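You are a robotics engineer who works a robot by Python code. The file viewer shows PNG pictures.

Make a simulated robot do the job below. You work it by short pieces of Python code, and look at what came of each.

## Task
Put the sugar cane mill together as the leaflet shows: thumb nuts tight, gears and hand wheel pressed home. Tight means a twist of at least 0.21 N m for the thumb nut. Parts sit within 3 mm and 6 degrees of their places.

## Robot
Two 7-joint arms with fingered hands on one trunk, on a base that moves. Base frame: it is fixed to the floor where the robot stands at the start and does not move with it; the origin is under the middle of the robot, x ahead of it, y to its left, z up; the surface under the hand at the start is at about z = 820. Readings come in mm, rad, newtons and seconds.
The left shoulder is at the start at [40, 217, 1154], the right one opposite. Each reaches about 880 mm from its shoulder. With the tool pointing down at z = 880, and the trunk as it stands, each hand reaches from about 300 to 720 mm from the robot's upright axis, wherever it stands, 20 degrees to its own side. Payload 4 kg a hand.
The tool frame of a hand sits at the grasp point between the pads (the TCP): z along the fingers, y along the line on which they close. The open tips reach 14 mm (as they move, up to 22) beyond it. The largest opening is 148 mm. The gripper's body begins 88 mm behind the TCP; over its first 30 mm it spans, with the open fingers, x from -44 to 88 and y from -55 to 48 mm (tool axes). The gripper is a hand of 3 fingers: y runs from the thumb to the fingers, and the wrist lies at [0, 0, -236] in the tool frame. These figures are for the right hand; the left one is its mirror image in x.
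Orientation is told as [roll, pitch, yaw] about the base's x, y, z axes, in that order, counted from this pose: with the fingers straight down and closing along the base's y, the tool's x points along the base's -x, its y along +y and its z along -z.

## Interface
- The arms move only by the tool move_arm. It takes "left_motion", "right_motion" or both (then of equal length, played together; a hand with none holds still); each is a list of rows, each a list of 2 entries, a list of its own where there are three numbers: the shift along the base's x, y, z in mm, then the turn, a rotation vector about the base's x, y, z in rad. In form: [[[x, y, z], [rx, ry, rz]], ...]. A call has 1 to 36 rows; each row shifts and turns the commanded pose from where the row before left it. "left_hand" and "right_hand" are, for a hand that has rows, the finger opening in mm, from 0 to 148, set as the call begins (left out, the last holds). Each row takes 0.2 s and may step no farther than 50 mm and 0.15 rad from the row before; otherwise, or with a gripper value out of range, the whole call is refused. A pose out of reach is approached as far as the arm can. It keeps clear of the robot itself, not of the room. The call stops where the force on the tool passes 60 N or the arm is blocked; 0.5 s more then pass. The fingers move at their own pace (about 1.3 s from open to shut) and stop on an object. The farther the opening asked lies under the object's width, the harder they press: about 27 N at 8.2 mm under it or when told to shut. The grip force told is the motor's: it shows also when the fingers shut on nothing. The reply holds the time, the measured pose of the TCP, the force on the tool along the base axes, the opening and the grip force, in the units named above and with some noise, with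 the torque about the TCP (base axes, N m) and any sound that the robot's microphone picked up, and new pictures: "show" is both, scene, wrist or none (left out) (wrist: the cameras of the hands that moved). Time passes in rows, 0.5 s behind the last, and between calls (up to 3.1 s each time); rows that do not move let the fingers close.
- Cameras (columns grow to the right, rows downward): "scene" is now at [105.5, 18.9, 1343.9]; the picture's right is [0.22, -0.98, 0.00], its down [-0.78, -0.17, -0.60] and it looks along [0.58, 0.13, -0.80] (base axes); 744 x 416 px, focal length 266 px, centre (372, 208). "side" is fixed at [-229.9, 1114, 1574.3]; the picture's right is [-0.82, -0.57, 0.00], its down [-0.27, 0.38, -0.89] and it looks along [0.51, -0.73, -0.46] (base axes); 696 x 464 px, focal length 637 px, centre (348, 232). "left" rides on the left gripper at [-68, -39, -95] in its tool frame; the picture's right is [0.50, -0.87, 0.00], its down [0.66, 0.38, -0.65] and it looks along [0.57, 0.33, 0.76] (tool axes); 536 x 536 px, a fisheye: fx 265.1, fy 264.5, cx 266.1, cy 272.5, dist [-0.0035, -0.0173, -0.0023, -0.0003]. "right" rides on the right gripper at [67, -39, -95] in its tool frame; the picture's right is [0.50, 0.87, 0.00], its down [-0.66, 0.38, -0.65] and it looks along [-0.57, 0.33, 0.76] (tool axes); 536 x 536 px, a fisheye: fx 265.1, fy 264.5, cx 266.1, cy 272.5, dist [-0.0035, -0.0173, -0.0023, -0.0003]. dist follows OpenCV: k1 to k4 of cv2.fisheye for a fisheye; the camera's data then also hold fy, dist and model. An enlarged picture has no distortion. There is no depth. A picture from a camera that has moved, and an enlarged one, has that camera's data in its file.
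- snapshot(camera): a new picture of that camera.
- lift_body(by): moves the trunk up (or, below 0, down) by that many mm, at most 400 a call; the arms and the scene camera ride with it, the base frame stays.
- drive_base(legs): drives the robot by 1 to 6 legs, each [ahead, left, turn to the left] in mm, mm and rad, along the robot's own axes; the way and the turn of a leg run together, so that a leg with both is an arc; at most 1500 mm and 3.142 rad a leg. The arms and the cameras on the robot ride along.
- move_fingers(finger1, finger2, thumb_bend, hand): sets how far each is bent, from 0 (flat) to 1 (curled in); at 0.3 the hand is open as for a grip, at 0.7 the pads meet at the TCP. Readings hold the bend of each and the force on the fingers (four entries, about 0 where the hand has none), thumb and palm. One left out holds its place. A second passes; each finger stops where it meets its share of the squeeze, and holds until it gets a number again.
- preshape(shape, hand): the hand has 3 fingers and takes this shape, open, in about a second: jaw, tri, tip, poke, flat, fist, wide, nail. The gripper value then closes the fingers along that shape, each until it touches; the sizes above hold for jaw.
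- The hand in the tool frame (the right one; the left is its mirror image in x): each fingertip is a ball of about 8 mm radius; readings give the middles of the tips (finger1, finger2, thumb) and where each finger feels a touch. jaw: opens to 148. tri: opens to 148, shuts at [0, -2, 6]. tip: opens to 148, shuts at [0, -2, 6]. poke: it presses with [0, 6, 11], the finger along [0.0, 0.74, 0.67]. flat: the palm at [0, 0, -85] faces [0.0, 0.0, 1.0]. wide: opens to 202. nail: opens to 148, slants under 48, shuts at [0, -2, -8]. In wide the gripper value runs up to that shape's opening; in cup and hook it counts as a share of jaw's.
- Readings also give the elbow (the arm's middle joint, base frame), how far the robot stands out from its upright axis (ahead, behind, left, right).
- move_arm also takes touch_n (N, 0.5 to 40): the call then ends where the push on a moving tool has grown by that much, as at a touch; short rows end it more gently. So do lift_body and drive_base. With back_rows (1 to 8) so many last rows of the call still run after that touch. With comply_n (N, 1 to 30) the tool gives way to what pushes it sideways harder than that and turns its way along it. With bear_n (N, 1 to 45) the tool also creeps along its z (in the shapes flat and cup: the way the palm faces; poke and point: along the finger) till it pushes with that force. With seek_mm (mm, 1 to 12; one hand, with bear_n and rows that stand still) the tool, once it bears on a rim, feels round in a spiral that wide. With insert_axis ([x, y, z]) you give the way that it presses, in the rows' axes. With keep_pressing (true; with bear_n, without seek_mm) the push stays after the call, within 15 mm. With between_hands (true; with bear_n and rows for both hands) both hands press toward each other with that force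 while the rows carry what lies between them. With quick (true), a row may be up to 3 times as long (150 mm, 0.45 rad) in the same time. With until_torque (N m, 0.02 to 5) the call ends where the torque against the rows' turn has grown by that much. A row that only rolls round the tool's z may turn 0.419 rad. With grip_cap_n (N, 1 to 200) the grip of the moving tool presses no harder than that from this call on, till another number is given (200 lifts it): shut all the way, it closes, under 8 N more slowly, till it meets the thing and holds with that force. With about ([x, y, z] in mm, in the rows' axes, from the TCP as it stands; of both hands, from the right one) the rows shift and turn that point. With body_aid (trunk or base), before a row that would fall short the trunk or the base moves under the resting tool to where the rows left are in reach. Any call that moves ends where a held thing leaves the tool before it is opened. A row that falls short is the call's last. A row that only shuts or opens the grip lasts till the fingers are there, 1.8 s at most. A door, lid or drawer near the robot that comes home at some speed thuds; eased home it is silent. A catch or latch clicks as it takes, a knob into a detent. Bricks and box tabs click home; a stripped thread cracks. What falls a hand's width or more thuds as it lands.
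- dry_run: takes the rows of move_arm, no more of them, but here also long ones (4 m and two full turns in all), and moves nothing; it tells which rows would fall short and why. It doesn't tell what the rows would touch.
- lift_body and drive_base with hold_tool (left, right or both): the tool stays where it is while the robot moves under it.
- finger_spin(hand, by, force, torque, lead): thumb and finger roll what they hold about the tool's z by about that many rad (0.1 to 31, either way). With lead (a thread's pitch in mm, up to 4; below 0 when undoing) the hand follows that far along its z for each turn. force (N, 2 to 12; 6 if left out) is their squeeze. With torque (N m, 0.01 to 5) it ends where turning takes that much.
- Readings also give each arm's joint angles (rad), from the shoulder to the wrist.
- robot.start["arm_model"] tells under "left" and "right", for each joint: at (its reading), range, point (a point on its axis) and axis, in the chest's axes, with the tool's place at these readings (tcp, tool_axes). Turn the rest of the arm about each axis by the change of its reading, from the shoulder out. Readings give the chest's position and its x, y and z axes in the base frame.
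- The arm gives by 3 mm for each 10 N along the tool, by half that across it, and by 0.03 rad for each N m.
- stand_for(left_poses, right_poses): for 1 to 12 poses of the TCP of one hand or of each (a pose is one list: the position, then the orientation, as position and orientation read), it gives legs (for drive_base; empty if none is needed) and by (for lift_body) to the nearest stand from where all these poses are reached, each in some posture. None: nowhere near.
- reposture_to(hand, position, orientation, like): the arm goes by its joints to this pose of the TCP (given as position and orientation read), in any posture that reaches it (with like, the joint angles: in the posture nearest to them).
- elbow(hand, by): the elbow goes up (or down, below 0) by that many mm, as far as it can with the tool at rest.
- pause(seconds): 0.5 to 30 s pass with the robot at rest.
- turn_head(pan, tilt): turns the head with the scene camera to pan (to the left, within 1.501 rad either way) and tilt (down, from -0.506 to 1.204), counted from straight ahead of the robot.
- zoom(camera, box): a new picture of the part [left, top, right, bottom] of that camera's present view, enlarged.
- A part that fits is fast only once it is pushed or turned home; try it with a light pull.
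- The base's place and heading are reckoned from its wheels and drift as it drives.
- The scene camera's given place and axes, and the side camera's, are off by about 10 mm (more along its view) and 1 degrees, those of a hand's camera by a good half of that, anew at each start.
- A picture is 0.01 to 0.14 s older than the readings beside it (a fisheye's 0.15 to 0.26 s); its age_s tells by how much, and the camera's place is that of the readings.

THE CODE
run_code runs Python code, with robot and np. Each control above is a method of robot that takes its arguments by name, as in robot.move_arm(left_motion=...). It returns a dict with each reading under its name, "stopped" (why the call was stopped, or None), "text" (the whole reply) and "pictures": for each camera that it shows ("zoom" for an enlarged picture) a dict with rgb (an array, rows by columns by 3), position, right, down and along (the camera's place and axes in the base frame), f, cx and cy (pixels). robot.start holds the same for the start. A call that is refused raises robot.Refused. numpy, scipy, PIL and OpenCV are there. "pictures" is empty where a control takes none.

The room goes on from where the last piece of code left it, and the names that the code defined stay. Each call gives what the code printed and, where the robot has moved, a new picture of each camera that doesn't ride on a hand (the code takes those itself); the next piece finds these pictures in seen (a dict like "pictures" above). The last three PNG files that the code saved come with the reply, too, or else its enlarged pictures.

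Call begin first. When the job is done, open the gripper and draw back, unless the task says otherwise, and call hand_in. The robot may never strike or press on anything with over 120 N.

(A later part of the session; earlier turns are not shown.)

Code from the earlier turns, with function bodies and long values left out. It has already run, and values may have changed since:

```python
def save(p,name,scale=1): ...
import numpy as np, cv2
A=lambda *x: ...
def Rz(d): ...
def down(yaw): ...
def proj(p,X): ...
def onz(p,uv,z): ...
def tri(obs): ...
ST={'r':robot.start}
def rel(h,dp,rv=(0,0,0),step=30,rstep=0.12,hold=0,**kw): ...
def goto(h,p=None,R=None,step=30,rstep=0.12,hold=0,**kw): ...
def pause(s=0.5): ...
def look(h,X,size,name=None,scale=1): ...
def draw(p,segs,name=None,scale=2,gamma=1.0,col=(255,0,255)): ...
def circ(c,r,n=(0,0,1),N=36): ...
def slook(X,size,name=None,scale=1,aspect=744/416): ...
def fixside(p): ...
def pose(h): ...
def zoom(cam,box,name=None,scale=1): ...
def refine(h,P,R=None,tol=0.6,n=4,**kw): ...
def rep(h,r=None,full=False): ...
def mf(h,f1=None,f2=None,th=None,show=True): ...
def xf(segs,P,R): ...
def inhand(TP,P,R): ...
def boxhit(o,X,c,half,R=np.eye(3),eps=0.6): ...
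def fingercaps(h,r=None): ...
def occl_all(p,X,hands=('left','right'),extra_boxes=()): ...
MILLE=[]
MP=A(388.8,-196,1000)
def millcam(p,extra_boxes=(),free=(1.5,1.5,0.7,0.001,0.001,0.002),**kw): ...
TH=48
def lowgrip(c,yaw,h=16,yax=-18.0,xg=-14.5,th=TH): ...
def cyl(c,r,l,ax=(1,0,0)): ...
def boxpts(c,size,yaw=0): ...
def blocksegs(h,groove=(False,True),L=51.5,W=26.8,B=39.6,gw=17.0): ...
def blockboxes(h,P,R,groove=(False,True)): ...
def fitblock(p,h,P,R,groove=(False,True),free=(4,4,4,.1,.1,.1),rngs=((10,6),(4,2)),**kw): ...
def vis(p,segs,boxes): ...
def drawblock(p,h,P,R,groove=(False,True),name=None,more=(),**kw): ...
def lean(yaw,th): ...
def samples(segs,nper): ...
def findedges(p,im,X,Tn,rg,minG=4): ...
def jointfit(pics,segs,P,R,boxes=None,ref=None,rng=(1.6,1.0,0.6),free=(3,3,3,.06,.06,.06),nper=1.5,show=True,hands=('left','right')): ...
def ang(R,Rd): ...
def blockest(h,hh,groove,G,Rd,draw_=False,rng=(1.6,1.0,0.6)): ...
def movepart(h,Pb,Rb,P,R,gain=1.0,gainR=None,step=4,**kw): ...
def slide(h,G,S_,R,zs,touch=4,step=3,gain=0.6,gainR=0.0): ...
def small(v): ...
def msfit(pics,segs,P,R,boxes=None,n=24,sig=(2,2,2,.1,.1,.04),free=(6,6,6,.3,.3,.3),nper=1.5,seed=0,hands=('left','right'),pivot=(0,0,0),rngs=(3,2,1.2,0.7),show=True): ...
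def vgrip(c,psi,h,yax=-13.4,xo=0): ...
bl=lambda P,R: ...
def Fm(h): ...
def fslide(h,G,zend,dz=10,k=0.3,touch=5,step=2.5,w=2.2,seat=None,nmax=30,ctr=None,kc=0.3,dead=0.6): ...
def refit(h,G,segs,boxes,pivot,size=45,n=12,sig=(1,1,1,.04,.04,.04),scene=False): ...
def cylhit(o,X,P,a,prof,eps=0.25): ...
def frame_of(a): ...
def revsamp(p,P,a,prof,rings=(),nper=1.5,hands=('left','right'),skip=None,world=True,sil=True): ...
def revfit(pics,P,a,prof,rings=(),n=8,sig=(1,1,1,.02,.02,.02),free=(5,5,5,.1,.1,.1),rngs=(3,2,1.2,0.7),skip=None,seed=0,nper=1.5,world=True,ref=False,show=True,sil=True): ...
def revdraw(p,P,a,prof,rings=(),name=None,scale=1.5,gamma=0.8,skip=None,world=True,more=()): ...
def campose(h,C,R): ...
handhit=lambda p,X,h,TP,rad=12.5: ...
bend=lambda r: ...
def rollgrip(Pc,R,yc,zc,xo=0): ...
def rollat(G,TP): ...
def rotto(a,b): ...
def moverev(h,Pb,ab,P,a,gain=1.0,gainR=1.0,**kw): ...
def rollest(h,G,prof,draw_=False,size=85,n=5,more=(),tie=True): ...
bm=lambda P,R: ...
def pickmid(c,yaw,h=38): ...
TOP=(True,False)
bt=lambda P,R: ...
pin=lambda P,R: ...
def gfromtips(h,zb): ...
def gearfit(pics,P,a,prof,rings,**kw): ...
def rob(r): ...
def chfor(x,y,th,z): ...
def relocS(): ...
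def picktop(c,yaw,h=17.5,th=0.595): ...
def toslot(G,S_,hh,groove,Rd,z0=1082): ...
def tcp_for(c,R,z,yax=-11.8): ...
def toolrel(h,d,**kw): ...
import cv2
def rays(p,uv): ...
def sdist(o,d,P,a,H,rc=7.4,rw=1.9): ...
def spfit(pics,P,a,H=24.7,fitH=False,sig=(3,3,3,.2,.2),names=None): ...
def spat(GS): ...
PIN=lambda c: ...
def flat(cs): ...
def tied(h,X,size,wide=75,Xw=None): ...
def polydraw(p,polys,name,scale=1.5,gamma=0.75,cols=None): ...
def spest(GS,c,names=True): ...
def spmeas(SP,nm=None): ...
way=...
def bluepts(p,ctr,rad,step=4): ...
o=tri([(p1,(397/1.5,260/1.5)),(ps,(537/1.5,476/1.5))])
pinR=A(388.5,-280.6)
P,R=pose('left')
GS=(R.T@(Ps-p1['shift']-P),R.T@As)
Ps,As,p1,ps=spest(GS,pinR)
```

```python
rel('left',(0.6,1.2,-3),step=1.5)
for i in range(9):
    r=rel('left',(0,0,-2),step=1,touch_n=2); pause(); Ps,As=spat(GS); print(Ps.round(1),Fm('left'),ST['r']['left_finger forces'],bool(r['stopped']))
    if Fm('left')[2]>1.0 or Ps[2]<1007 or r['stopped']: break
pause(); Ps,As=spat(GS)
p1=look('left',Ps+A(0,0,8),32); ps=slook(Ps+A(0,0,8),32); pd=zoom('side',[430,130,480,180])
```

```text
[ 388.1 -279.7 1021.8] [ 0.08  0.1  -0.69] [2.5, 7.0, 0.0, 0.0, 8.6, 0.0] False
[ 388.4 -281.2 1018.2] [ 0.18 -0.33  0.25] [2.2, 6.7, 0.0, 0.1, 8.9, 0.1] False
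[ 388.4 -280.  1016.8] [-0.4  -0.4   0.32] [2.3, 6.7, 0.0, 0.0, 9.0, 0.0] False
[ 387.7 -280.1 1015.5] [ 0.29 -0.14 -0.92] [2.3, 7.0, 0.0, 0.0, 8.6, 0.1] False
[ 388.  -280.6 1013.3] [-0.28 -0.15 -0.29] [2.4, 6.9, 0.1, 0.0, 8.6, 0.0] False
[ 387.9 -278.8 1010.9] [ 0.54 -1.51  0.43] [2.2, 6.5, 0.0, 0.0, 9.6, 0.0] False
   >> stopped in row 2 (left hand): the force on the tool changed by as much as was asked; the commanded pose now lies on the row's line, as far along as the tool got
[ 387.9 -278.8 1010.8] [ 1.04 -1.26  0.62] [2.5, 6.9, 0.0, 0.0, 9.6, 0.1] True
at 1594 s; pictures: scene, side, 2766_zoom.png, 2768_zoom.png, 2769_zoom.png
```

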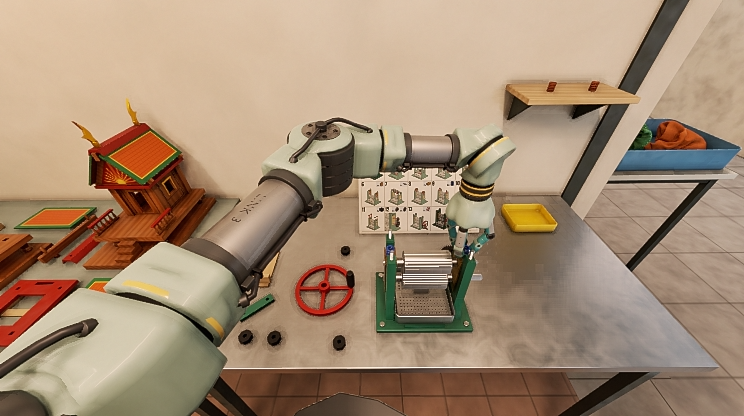

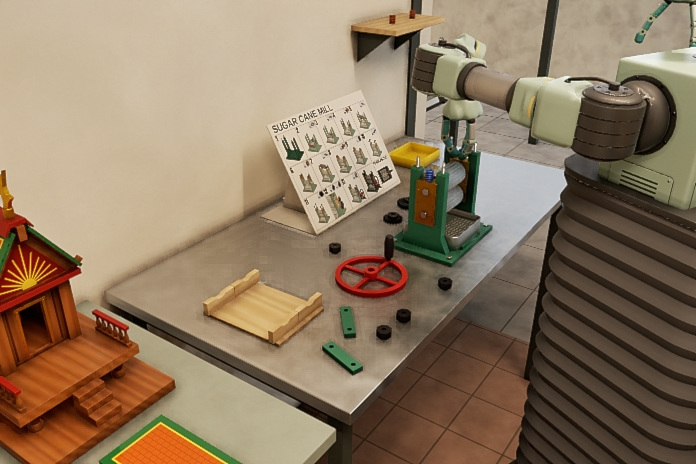

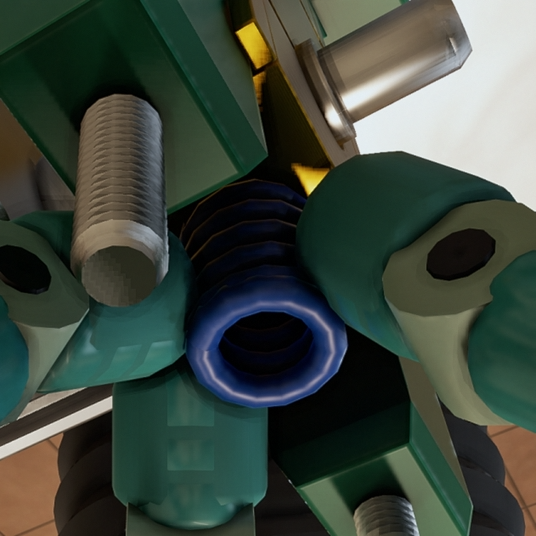

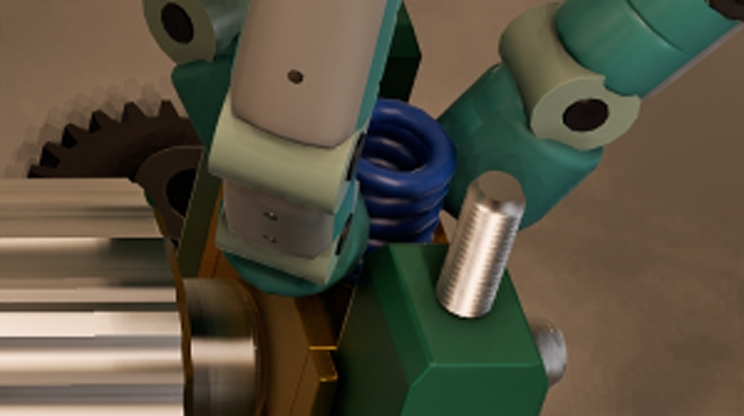

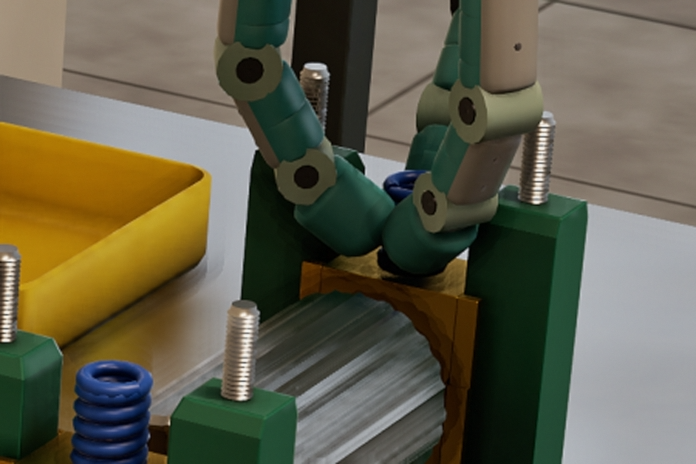

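```python
mf('left',0.675,0.675,0.53); rep('left')
rel('left',(0,1.0,0))
rel('left',(0,0,16),step=3,touch_n=3); rep('left')
rel('left',(0,0,55),step=8,touch_n=4); pause(); rep('left')
c=A(388.5,-280.6,1008.8)
p1=tied('left',c+A(0,0,12),32); ps=tied('scene',c+A(0,0,12),32,Xw=A(388.8,-280,990))
spfit([p1,ps],c,A(0,0,1)); save(p1,'a.png'); save(ps,'b.png'); pd=zoom('side',[405,135,490,200],'c.png')
```

```text
fingers [[-11.8, 6.2, 6.4], [12.1, 7.1, 6.1], [-0.1, -38.9, 6.3]] [0.67, 0.67, 0.53] [0.0, 0.0, 0.0, 0.1, 0.0, 0.1] None grip 0.0
left pos [ 389.3 -267.8 1030.7] z [-0.028, -0.006, -1.0] x [-1.    0.    0.03] F [-0.05, -0.54, 0.25] T [0.02, -0.03, -0.03] gap 32.4 grip 0.0 stop: None
left pos [ 388.8 -266.7 1047.5] z [-0.028, -0.006, -1.0] x [-1.    0.    0.03] F [-0.3, 0.5, -0.4] T [-0.02, 0.0, 0.03] gap 32.3 grip 0.0 stop: None
left pos [ 391.1 -267.4 1101.8] z [-0.028, -0.006, -1.0] x [-1.    0.    0.03] F [0.3, -0.25, 0.2] T [0.0, 0.0, 0.01] gap 32.3 grip 0.0 stop: None
  edgefit d [2.41 0.09 1.4 ] [-0.24 -0.43 -0.51] n 102 of 183 inl 85 med 0.2
  edgefit d [-0.4   0.32  0.04] [-0.07 -0.01  0.44] n 157 of 228 inl 85 med 0.56
  spfit [ 388.02 -280.62 1009.13] [0.008, -0.0, 1.0] 24.7 inl 0.71
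at 1600 s; pictures: scene, side, a.png, b.png, c.png
```

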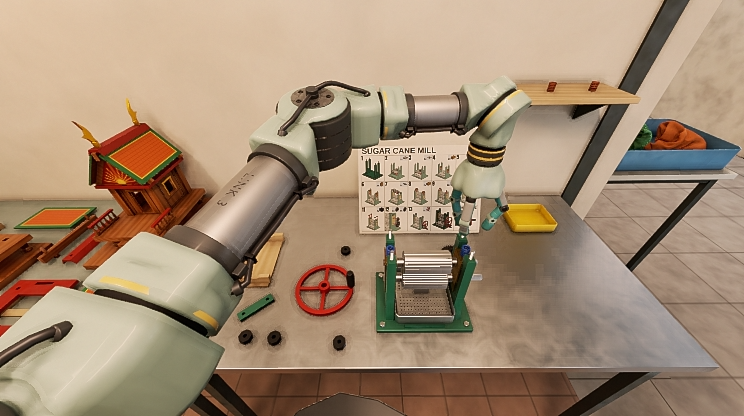

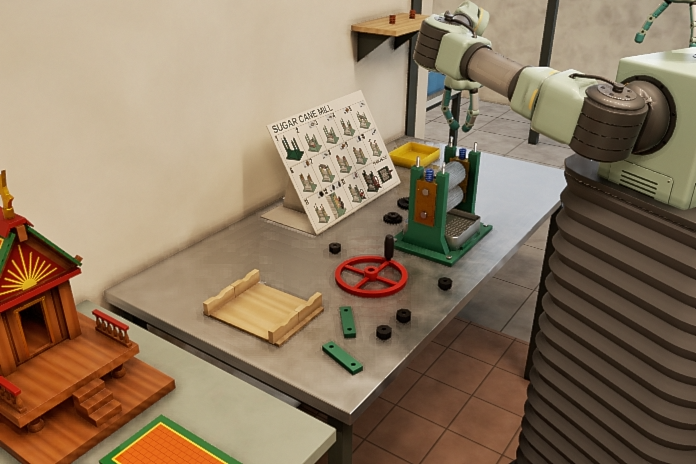

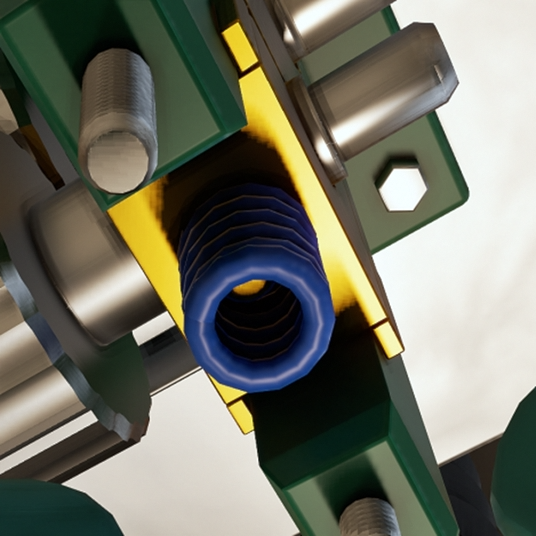

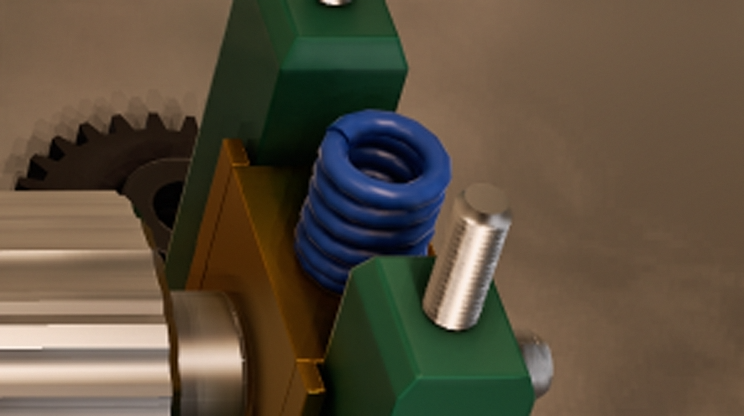

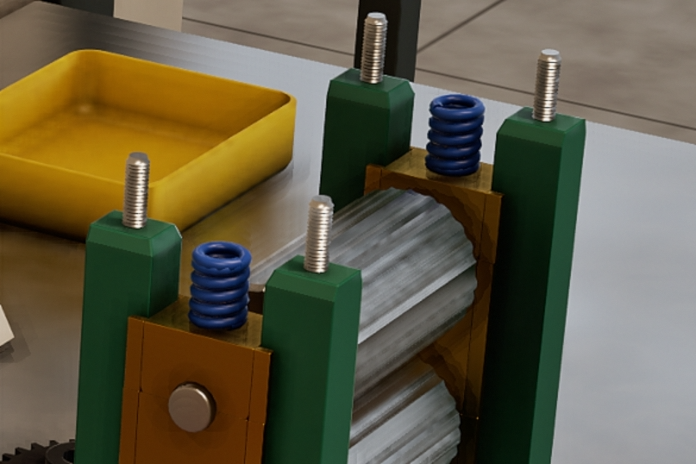

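```python
rel('left',(0,0,25),step=12)
goto('left',A(400,-50,1140),down(30),step=25,rstep=0.11)
goto('left',A(380,200,1080),down(45),step=25,rstep=0.11)
mf('left',0.5,0.5,0.45,show=False)
goto('left',A(350,280,940),down(45),step=25,rstep=0.11); pause(); rep('left')
B1=A(371,248,828); B2=A(315,347,828)
pa=look('left',B1,65); pb=look('left',B2,65); 
sa=slook(B1,60); 
da=fixside(zoom('side',[315,300,385,380]))
save(pa,'a.png',1.5); save(pb,'b.png',1.5); save(da,'c.png',1.5)
```

```text
!! off [-1.    3.25  1.9 ] [ 0.2  -0.12  0.04]
left pos [349.1 278.7 941. ] z [0.0, 0.007, -1.0] x [-0.71 -0.71 -0.  ] F [-0.24, -0.38, -0.17] T [-0.01, 0.01, 0.0] gap 70.6 grip 0.0 stop: None
at 1612 s; pictures: scene, side, a.png, b.png, c.png
```

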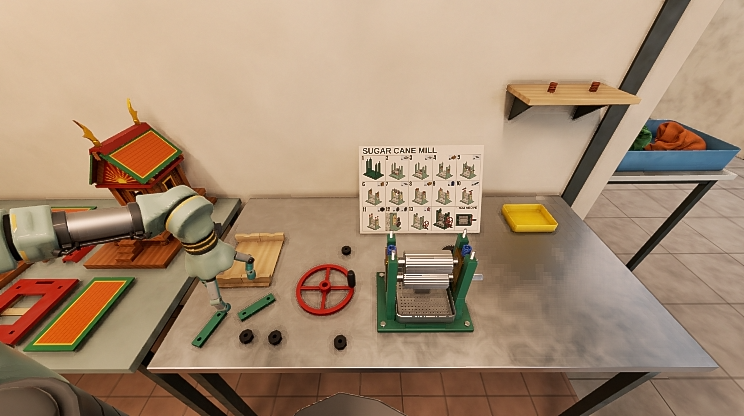

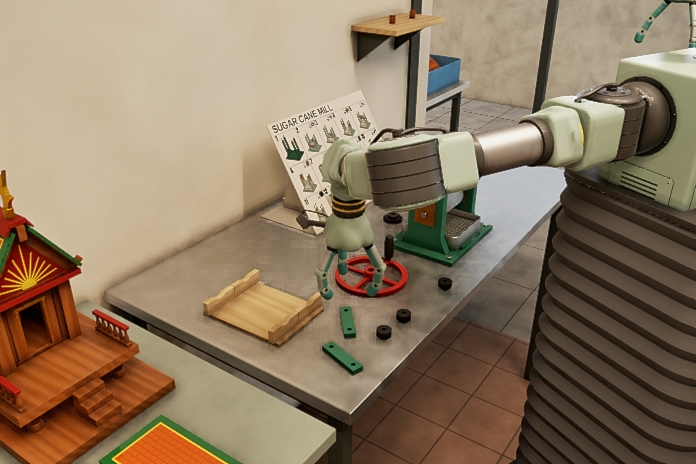

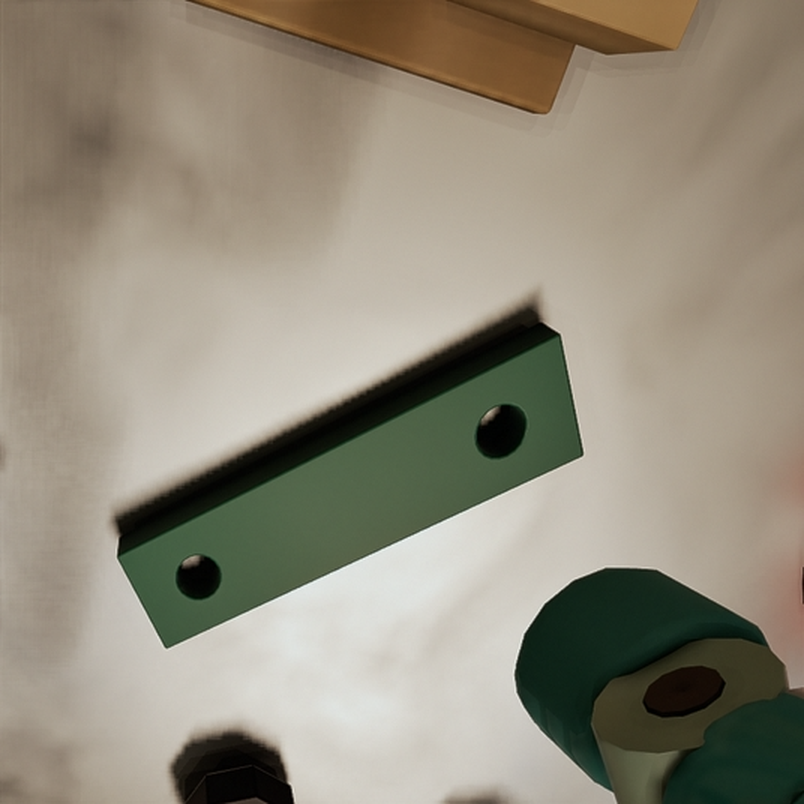

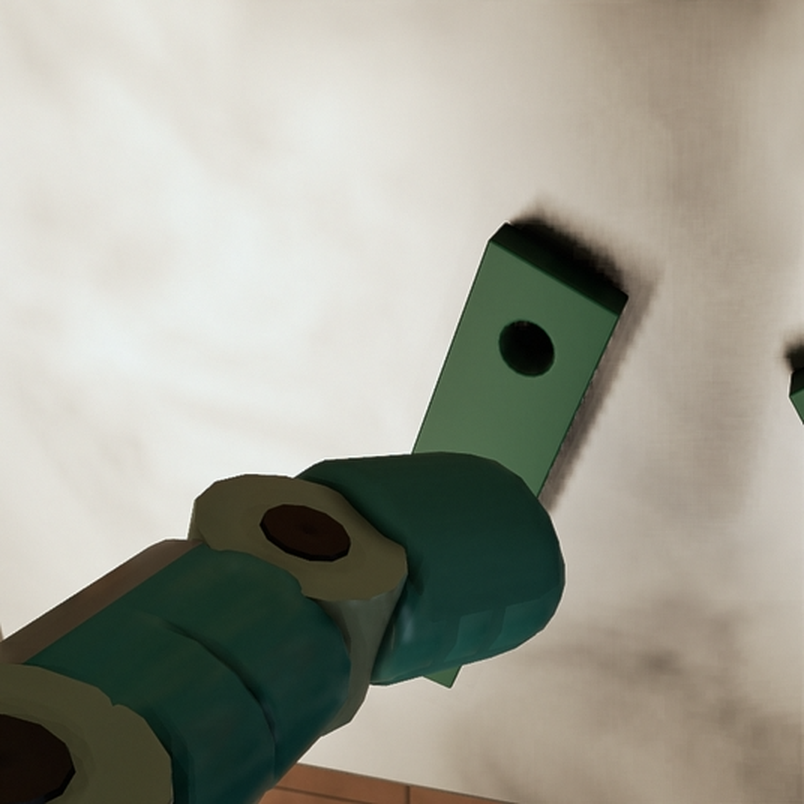

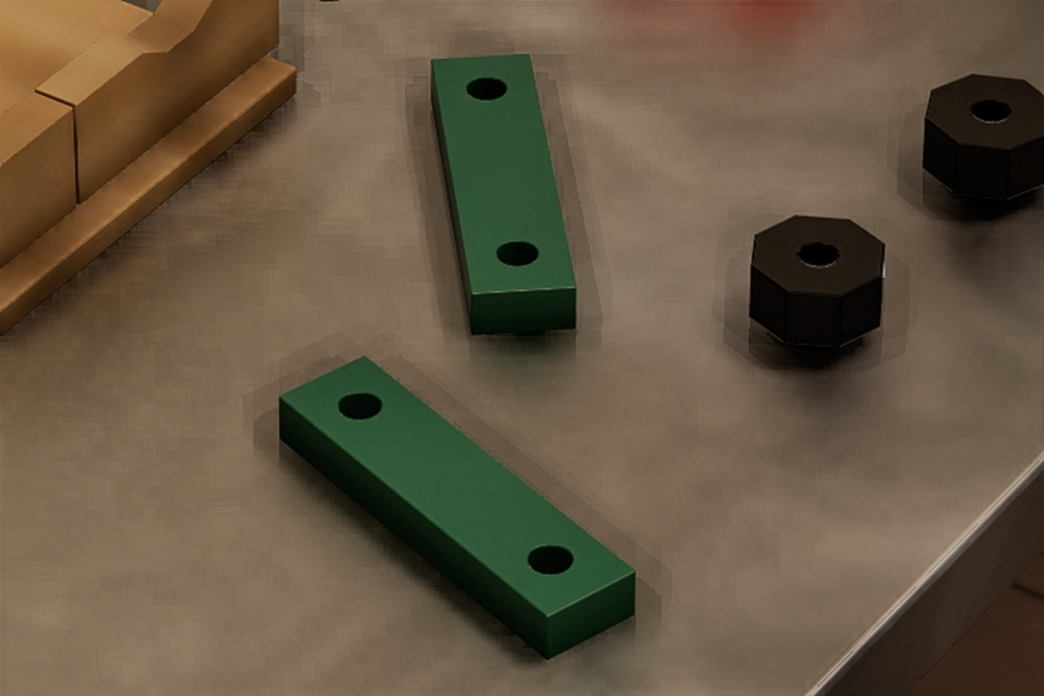

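```python
# thickness from side camera: corner (547,616) top, (548,658) bottom
Xb=onz(da,(548/1.5,658/1.5),820.6)
for t in (9,10,11,12): print(t, np.array(proj(da,Xb+A(0,0,t)))*1.5)
for zt in (830.6,831.6):
    cs=[onz(pa,np.array(u)/1.5,zt) for u in [(118,557),(561,334),(583,455),(166,648)]]
    hs=[onz(pa,np.array(u)/1.5,zt) for u in [(198.5,577),(501,431.5)]]
    print([round(np.linalg.norm(cs[i]-cs[(i+1)%4]),1) for i in range(4)],np.linalg.norm(hs[0]-hs[1]),np.mean(cs,0),hs,np.degrees(np.arctan2(*(hs[1]-hs[0])[1::-1])))
    print('hole d',np.linalg.norm(onz(pa,A(475,432)/1.5,zt)-onz(pa,A(526.5,430)/1.5,zt)),np.linalg.norm(onz(pa,A(176,577)/1.5,zt)-onz(pa,A(221,577)/1.5,zt)))
for u in [(360,405),(550,560),(487,88),(517,253),(818,254),(990,111)]: print(u,onz(da,np.array(u)/1.5,831 if u[0]<700 else 839.4))
print(onz(pb,A(526,348)/1.5,831))
```

```text
9 [[548.4  623.83]]
10 [[548.44 620.02]]
11 [[548.49 616.2 ]]
12 [[548.53 612.38]]
[np.float64(94.3), np.float64(23.5), np.float64(94.1), np.float64(23.4)] 66.46512017660656 [368.7  248.92 830.6 ] [array([346.85, 274.07, 830.6 ]), array([390.42, 223.87, 830.6 ])] -49.043626341809905
hole d 10.16516678960499 9.863809748381358
[np.float64(93.8), np.float64(23.4), np.float64(93.6), np.float64(23.3)] 66.14040629133528 [368.97 249.17 831.6 ] [array([347.23, 274.2 , 831.6 ]), array([390.58, 224.25, 831.6 ])] -49.04362634180989
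hole d 10.115505090447398 9.81562032243191
(360, 405) [340.84 338.76 831.  ]
(550, 560) [277.3  357.75 831.  ]
(487, 88) [388.56 223.6  831.  ]
(517, 253) [344.98 273.31 831.  ]
(818, 254) [283.29 243.81 839.4 ]
(990, 111) [280.63 172.97 839.4 ]
[343.2  340.24 831.  ]
at 1612 s; pictures: none, as the robot has not moved
```

```python
s=blocksegs(24.5,TOP); print(type(s),len(s),type(s[0]),np.shape(s[0]),s[0], [np.shape(x) for x in s[-3:]])
b=blockboxes(24.5,A(1,2,3),np.eye(3),TOP); print(b)
print(type(MILLE),len(MILLE),np.shape(MILLE[0]),MP,TH)
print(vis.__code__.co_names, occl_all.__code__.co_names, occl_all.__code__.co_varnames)
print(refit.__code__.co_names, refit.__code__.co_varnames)
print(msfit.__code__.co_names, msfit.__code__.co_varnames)
```

```text
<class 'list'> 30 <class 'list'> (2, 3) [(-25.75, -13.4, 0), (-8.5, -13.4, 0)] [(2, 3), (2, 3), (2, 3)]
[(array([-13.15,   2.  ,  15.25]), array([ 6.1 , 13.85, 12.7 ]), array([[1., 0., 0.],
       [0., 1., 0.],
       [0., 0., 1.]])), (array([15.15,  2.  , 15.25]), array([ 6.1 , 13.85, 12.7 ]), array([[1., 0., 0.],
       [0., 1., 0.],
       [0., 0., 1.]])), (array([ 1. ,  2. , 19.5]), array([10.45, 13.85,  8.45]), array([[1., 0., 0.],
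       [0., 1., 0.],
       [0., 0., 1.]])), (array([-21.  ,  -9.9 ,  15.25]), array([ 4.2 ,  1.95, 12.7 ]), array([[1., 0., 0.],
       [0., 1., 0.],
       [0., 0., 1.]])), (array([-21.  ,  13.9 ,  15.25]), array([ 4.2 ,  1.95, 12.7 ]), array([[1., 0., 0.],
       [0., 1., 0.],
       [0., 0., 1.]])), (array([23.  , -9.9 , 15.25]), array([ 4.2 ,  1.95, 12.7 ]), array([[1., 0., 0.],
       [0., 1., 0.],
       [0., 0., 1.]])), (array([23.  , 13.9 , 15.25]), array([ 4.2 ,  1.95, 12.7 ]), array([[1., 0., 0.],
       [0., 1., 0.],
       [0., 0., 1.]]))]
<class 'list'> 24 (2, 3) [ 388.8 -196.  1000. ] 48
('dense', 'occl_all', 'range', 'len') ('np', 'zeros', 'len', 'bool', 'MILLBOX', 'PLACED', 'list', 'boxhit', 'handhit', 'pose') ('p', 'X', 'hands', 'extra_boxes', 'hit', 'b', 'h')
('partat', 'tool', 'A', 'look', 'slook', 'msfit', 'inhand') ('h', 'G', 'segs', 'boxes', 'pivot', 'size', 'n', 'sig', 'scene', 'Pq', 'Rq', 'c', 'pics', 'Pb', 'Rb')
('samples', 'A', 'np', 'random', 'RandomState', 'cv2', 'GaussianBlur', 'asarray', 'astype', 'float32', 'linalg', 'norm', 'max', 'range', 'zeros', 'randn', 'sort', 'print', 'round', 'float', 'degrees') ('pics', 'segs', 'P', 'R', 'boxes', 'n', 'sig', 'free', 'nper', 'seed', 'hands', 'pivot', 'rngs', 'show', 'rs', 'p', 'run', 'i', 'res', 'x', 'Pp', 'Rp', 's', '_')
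at 1612 s; pictures: none, as the robot has not moved
```

```python
BL,BW,BT,BH=46.5,11.6,11.0,32.7
def barsegs():
    s=[]
    for z in (0,BT):
        c=[(-BL,-BW,z),(BL,-BW,z),(BL,BW,z),(-BL,BW,z)]
        s+=[[c[i],c[(i+1)%4]] for i in range(4)]
    for sx in(-1,1):
        for sy in(-1,1): s.append([(sx*BL,sy*BW,0),(sx*BL,sy*BW,BT)])
        c=circ(A(sx*BH,0,BT),4.9,N=12); s+=[[tuple(c[i]),tuple(c[i+1])] for i in range(12)]
    return s
BARS=barsegs()
barboxes=lambda P,R:[(P+R@A(0,0,BT/2),A(BL-0.4,BW-0.4,BT/2-0.4),R)]
def bardraw(p,P,R,name=None,more=(),scale=1.5):
    return draw(p,list(vis(p,xf(BARS,P,R),barboxes(P,R)))+list(more),name,scale=scale,gamma=0.75)
def barflat(pics,P,R,n=8):
    return msfit(pics,BARS,P,R,barboxes,n=n,sig=(1.2,1.2,0.01,1e-5,1e-5,0.015),free=(5,5,0.5,1e-4,1e-4,0.1),pivot=(0,0,BT))
o=barflat([pa],A(369,249.2,820.6),Rz(131)); print(o[:2])
B1,RB1=o[0],o[1]; psi=np.degrees(np.arctan2(RB1[1,0],RB1[0,0])); print(psi)
mf('left',0.64,0.64,0.5,show=False)
R=down(psi)
goto('left',tcp_for(B1,R,900,-15),R,step=20,rstep=0.11); refine('left',tcp_for(B1,R,865,-15),R); pause(); rep('left',full=True)
pa=look('left',B1+A(0,0,8),58)
o=barflat([pa],B1,RB1); B1,RB1=o[0],o[1]; print(B1,np.degrees(np.arctan2(RB1[1,0],RB1[0,0]))); print(inhand(pose('left'),B1,RB1))
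i=bardraw(pa,B1,RB1,'a.png')
```

```text
msfit [0.71, 0.71, 0.71, 0.71, 0.71] d [0.34 0.43 2.09] [-0.    0.    0.03]
(array([369.34, 249.63, 822.69]), array([[-0.66, -0.75,  0.  ],
       [ 0.75, -0.66,  0.  ],
       [-0.  ,  0.  ,  1.  ]]))
131.0261833519658
   refine 3 [ 0.49 -0.67  2.25] [-0.02 -0.   -0.14]
left pos [357.8 241.3 862.1] z [-0.003, -0.008, -1.0] x [ 0.65 -0.76  0.  ] F [-0.07, -0.04, -0.26] T [0.02, 0.01, 0.02] gap 42.6 grip 0.1 stop: None
   tips [[-16.7, 9.2, 6.2], [17.9, 8.7, 5.2], [0.0, -45.4, 5.7]] ff [0.0, 0.0, 0.0, 0.1] bend [0.64, 0.64, 0.5] touch None 
   q [1.311, 1.436, -1.909, 1.864, -2.121, 1.183, 1.319] elb [ 192.  412. 1256.]
  msfit [0.85, 0.85, 0.85, 0.85, 0.85] d [-0.76 -0.96 -2.2 ] [ 0.    0.   -0.05]
[368.58 248.67 820.49] 130.97663802133343
(array([  1.25, -13.23,  41.53]), array([[-1.  ,  0.01,  0.  ],
       [ 0.01,  1.  ,  0.01],
       [-0.  ,  0.01, -1.  ]]))
at 1622 s; pictures: scene, side, a.png
```

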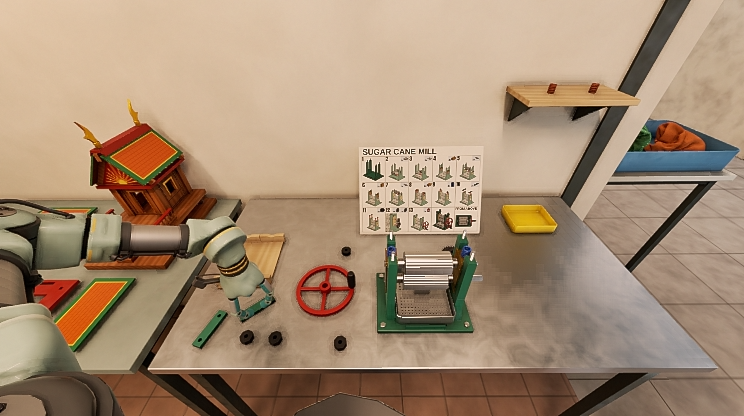

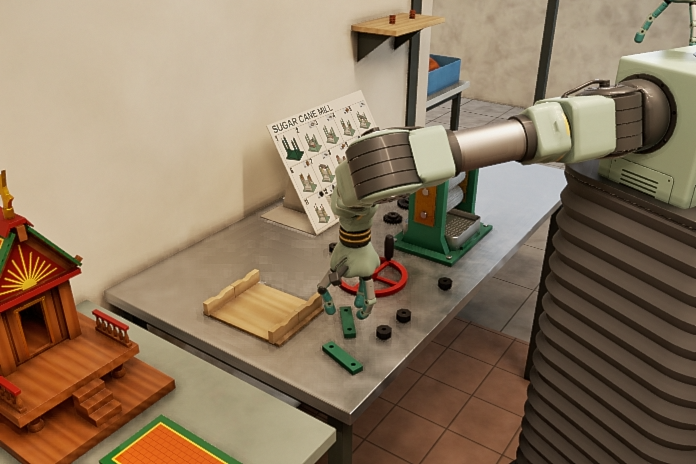

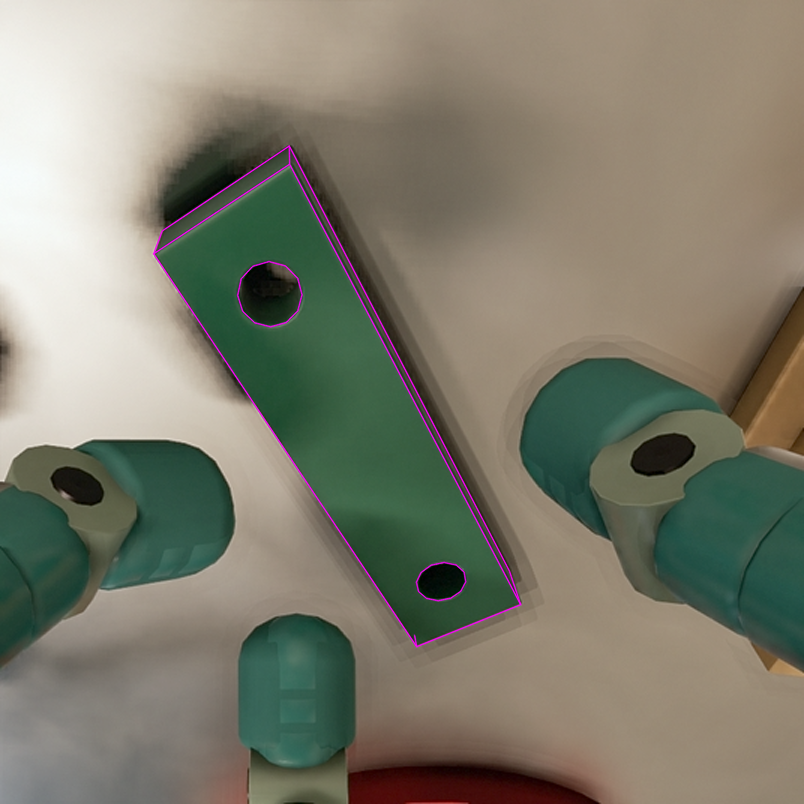

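```python
def pickbar(B,RB):
    g=inhand(pose('left'),B,RB)[0]
    toolrel('left',(g[0],g[1]+14.5,g[2]-20),step=4,touch_n=2)
    r=rel('left',(0,0,-10),step=1,touch_n=1.5); pause(); rep('left',full=True)
    zt=pose('left')[0][2]
    rel('left',(0,0,1.0)); pause()
    pa=look('left',B+A(0,0,8),58); o=barflat([pa],B,RB); B,RB=o[0],o[1]
    g=inhand(pose('left'),B,RB)[0]; print('g',g,Fm('left'))
    toolrel('left',(g[0],g[1]+10.0,0),step=1.5); pause(); rep('left',full=True)
    pa=look('left',B+A(0,0,8),58); o=barflat([pa],B,RB); B,RB=o[0],o[1]
    g=inhand(pose('left'),B,RB)[0]; print('g',g)
    bardraw(pa,B,RB,'a.png')
    return B,RB
B1,RB1=pickbar(B1,RB1)
pd=fixside(zoom('side',[320,290,385,345],'b.png'))
```

```text
>> stopped in row 9 (left hand): the force on the tool changed by as much as was asked; the commanded pose now lies on the row's line, as far along as the tool got
left pos [356.9 238.  835.8] z [-0.003, -0.008, -1.0] x [ 0.65 -0.76  0.  ] F [0.11, -0.1, 1.17] T [0.02, 0.02, -0.01] gap 42.1 grip 0.5 stop: None
   tips [[-16.2, 8.9, 6.2], [16.9, 9.6, 5.8], [0.0, -45.4, 5.7]] ff [0.9, 0.0, 0.0, 0.0] bend [0.64, 0.64, 0.5] touch [[-16.5, 4.7, 15.9], None, None] 
   q [1.243, 1.389, -1.918, 1.812, -2.115, 1.093, 1.363] elb [ 202.  404. 1244.]
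  msfit [0.81, 0.81, 0.81, 0.81, 0.81] d [ 0.23 -0.1   1.06] [0.  0.  0.1]
g [ -0.36 -14.41  14.95] [ 0.49  0.05 -0.44]
left pos [360.3 241.8 836.3] z [-0.003, -0.008, -1.0] x [ 0.65 -0.76  0.  ] F [0.36, -0.24, -0.05] T [0.02, -0.01, -0.01] gap 42.5 grip 0.2 stop: None
   tips [[-16.4, 10.0, 5.8], [17.4, 8.3, 6.0], [0.0, -45.4, 5.7]] ff [0.0, 0.0, 0.1, 0.0] bend [0.63, 0.64, 0.5] touch None 
   q [1.244, 1.395, -1.915, 1.801, -2.105, 1.093, 1.346] elb [ 202.  404. 1242.]
  msfit [0.8, 0.8, 0.8, 0.8, 0.8] d [ 0.01 -0.02 -0.31] [0.   0.   0.01]
g [  0.37 -10.92  14.99]
at 1629 s; pictures: scene, side, a.png, b.png
```

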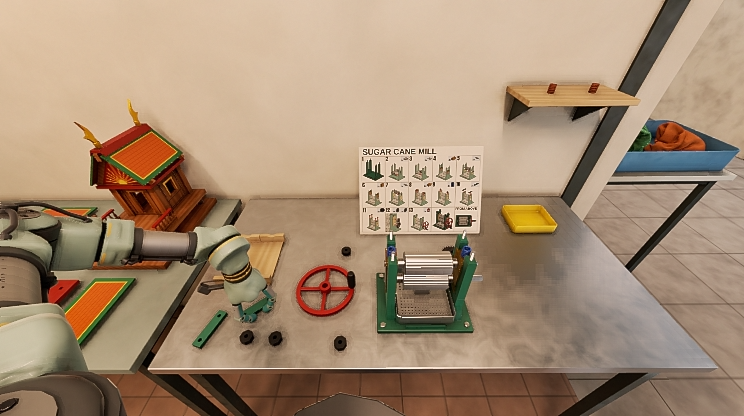

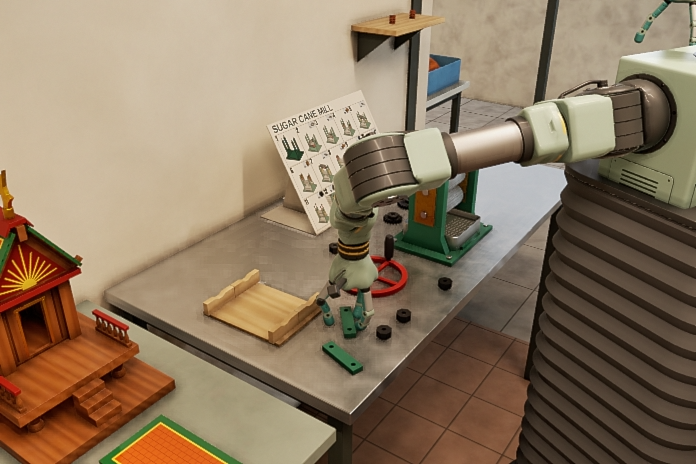

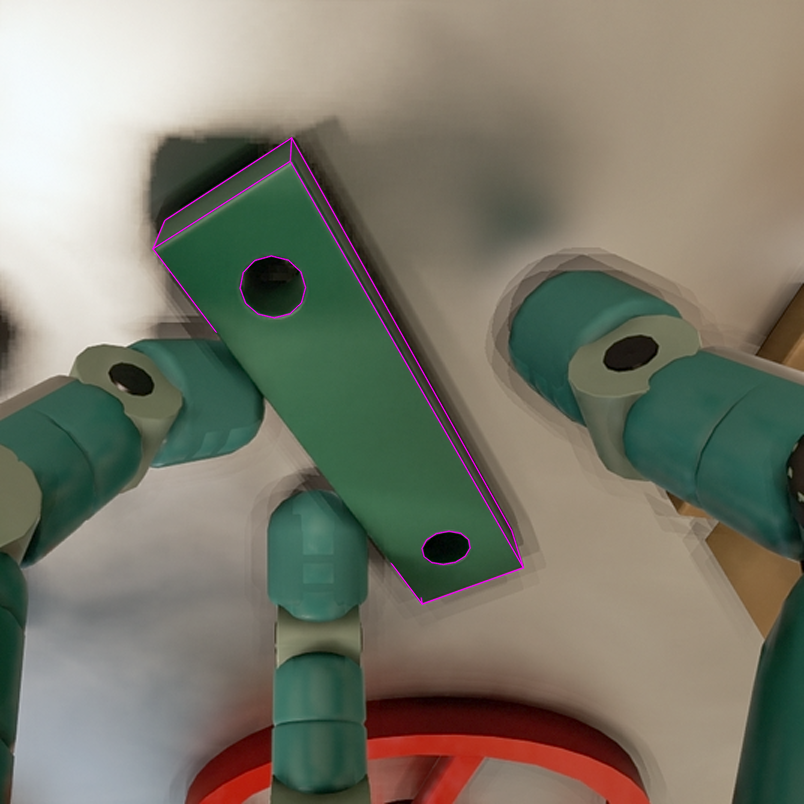

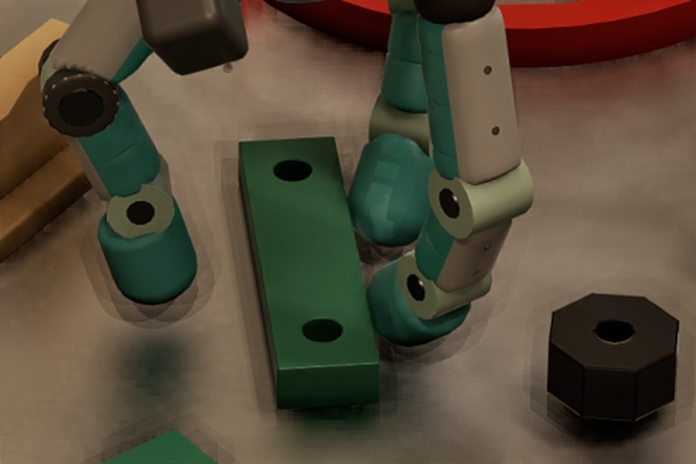

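```python
mf('left',th=0.57)
rel('left',(0,0,-1.3)); pause(); rep('left',full=True)
mf('left',th=0.60); mf('left',th=0.65); pause(); rep('left',full=True)
pa=look('left',B1+A(0,0,8),58); o=msfit([pa],BARS,B1,RB1,barboxes,n=10,sig=(1,1,0.5,0.05,0.02,0.02),pivot=(0,0,8)); 
G=inhand(pose('left'),o[0],o[1]); print(G)
bardraw(pa,o[0],o[1],'a.png'); pd=fixside(zoom('side',[320,290,385,345],'b.png'))
```

```text
fingers [[-16.4, 10.0, 5.8], [17.4, 8.3, 6.0], [-0.1, -34.2, 5.8]] [0.63, 0.64, 0.56] [0.1, 0.0, 0.0, 0.1, 0.0, 0.0] None grip 0.0
left pos [361.4 242.  835.4] z [-0.003, -0.008, -1.0] x [ 0.65 -0.76  0.  ] F [-0.34, 0.22, 0.17] T [0.01, 0.0, -0.01] gap 31.7 grip 0.0 stop: None
   tips [[-16.3, 10.2, 6.1], [17.4, 8.3, 6.0], [-0.1, -34.2, 5.8]] ff [0.1, 0.1, 0.1, 0.0] bend [0.64, 0.64, 0.56] touch None 
   q [1.241, 1.391, -1.915, 1.798, -2.103, 1.089, 1.346] elb [ 201.  406. 1242.]
  fingers [[-16.7, 9.8, 6.1], [17.4, 8.3, 6.0], [0.0, -27.3, 5.0]] [0.64, 0.64, 0.59] [2.9, 2.1, 0.0, 0.0, 4.4, 0.0] [[-17.3, 3.6, 5.5], [16.5, 2.6, 4.7], [1.0, -21.1, 5.6]] grip 4.9
  fingers [[-17.0, 10.7, 8.2], [17.2, 11.3, 6.4], [0.3, -23.2, 9.3]] [0.63, 0.63, 0.64] [4.3, 4.1, 0.0, 0.1, 13.4, 0.0] [[-16.4, 5.3, 6.2], [16.9, 4.9, 7.0], [-0.4, -22.2, 14.0]] grip 10.9
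left pos [360.4 240.2 838.5] z [0.006, -0.004, -1.0] x [ 0.65 -0.76  0.01] F [-1.45, -0.27, 5.63] T [0.11, -0.13, 0.0] gap 23.6 grip 14.8 stop: None
   tips [[-15.8, 9.5, 6.1], [16.4, 8.5, 6.0], [-0.5, -26.4, 9.9]] ff [5.7, 5.7, 17.4, 0.0] bend [0.64, 0.64, 0.64] touch [[-15.8, 2.9, 7.2], [17.1, 2.9, 7.2], [-0.6, -24.0, 11.9]] 
   q [1.246, 1.395, -1.913, 1.808, -2.119, 1.098, 1.358] elb [ 203.  404. 1243.]
  msfit [0.68, 0.68, 0.68, 0.66, 0.56] d [-1.89 -1.3   2.94] [-4.3   7.49 -0.38]
(array([-1.41, -8.29, 14.24]), array([[-1.  ,  0.  ,  0.04],
       [-0.  ,  0.99, -0.15],
       [-0.04, -0.15, -0.99]]))
at 1635 s; pictures: scene, side, a.png, b.png
```

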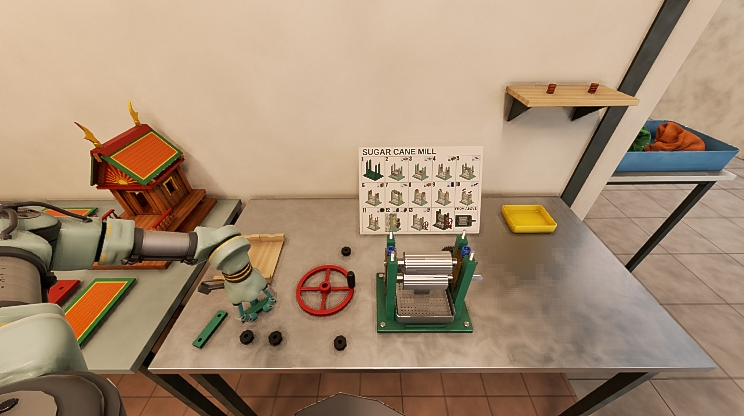

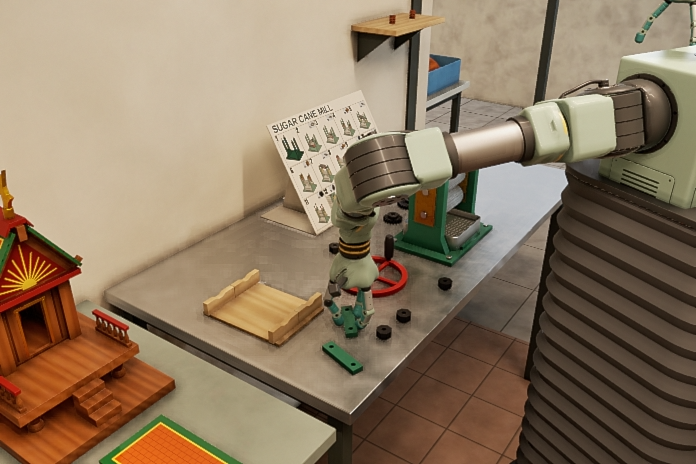

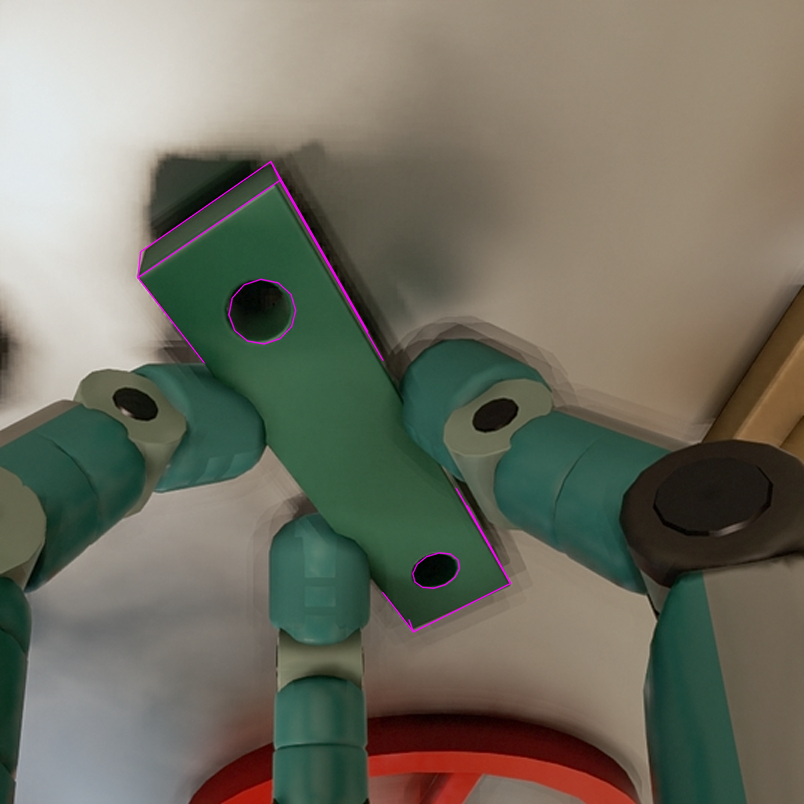

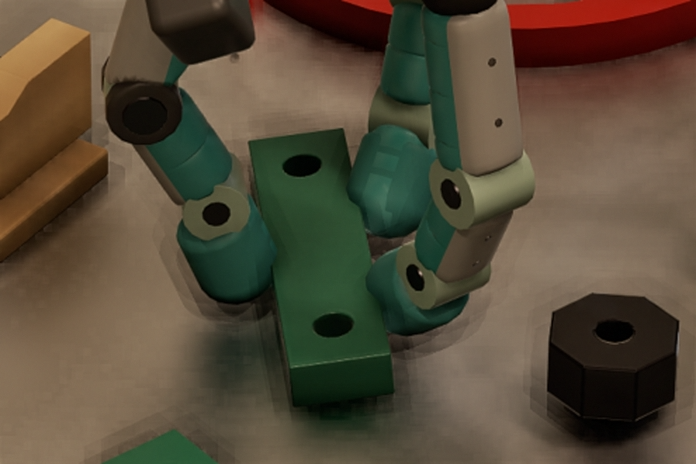

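```python
mf('left',th=0.55); pause(); rep('left',full=True)
pa=look('left',B1+A(0,0,8),58); o=barflat([pa],B1,RB1); B1,RB1=o[0],o[1]; print(inhand(pose('left'),B1,RB1))
mf('left',th=0.59); mf('left',th=0.62); pause(); rep('left',full=True)
pa=look('left',B1+A(0,0,8),58); o=msfit([pa],BARS,B1,RB1,barboxes,n=10,sig=(1,1,0.5,0.05,0.02,0.02),pivot=(0,0,8)); 
G=inhand(pose('left'),o[0],o[1]); print(G)
bardraw(pa,o[0],o[1],'a.png'); pd=fixside(zoom('side',[320,290,385,345],'b.png'))
```

```text
fingers [[-15.9, 10.2, 6.0], [16.5, 9.7, 5.9], [0.3, -36.5, 7.1]] [0.64, 0.64, 0.55] [0.2, 0.0, 0.0, 0.0, 0.0, 0.0] None grip 0.8
left pos [360.6 242.2 836.6] z [0.001, -0.006, -1.0] x [ 0.65 -0.76  0.  ] F [0.05, 0.24, -0.36] T [-0.01, 0.0, 0.01] gap 33.9 grip 0.3 stop: None
   tips [[-15.9, 10.2, 6.0], [16.5, 9.7, 5.9], [0.4, -35.3, 5.7]] ff [0.1, 0.1, 0.0, 0.0] bend [0.64, 0.64, 0.55] touch None 
   q [1.241, 1.393, -1.915, 1.801, -2.11, 1.091, 1.353] elb [ 203.  403. 1243.]
  msfit [0.8, 0.8, 0.8, 0.8, 0.8] d [-0.14 -0.72  0.97] [0.   0.   0.35]
(array([ 0.95, -9.79, 14.37]), array([[-1.  ,  0.01,  0.01],
       [ 0.01,  1.  ,  0.  ],
       [-0.01,  0.  , -1.  ]]))
  fingers [[-16.6, 9.8, 7.2], [16.5, 9.6, 6.6], [0.9, -28.7, 6.6]] [0.64, 0.64, 0.59] [1.7, 0.5, 0.1, 0.0, 1.6, 0.0] [[-16.8, 3.9, 10.6], [16.5, 3.8, 5.6], [-0.1, -21.0, 6.0]] grip 2.4
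  fingers [[-16.1, 8.0, 6.8], [19.2, 7.5, 4.4], [0.3, -28.5, 6.9]] [0.65, 0.64, 0.61] [5.0, 2.9, 0.1, 0.0, 9.9, 0.0] [[-15.7, 1.6, 7.0], [19.4, 0.8, 4.1], [-0.5, -23.8, 9.0]] grip 8.8
left pos [361.5 240.9 836.3] z [0.004, -0.009, -1.0] x [ 0.65 -0.76  0.01] F [0.68, 0.47, 1.61] T [-0.08, -0.01, 0.03] gap 25.0 grip 9.3 stop: None
   tips [[-18.3, 12.5, 4.8], [13.4, 13.0, 7.2], [-0.4, -23.3, 5.6]] ff [1.8, 9.7, 6.6, 0.0] bend [0.63, 0.64, 0.62] touch [[-17.7, 5.5, 4.7], [14.2, 7.3, 11.2], [0.0, -17.4, 5.4]] 
   q [1.243, 1.393, -1.915, 1.803, -2.11, 1.091, 1.353] elb [ 203.  403. 1243.]
  msfit [0.87, 0.87, 0.87, 0.87, 0.64] d [-1.99 -2.64 -0.61] [ 0.16  0.08 -0.73]
(array([-0.02, -6.73, 14.69]), array([[-1.  , -0.  ,  0.01],
       [-0.  ,  1.  ,  0.  ],
       [-0.01,  0.  , -1.  ]]))
at 1640 s; pictures: scene, side, a.png, b.png
```

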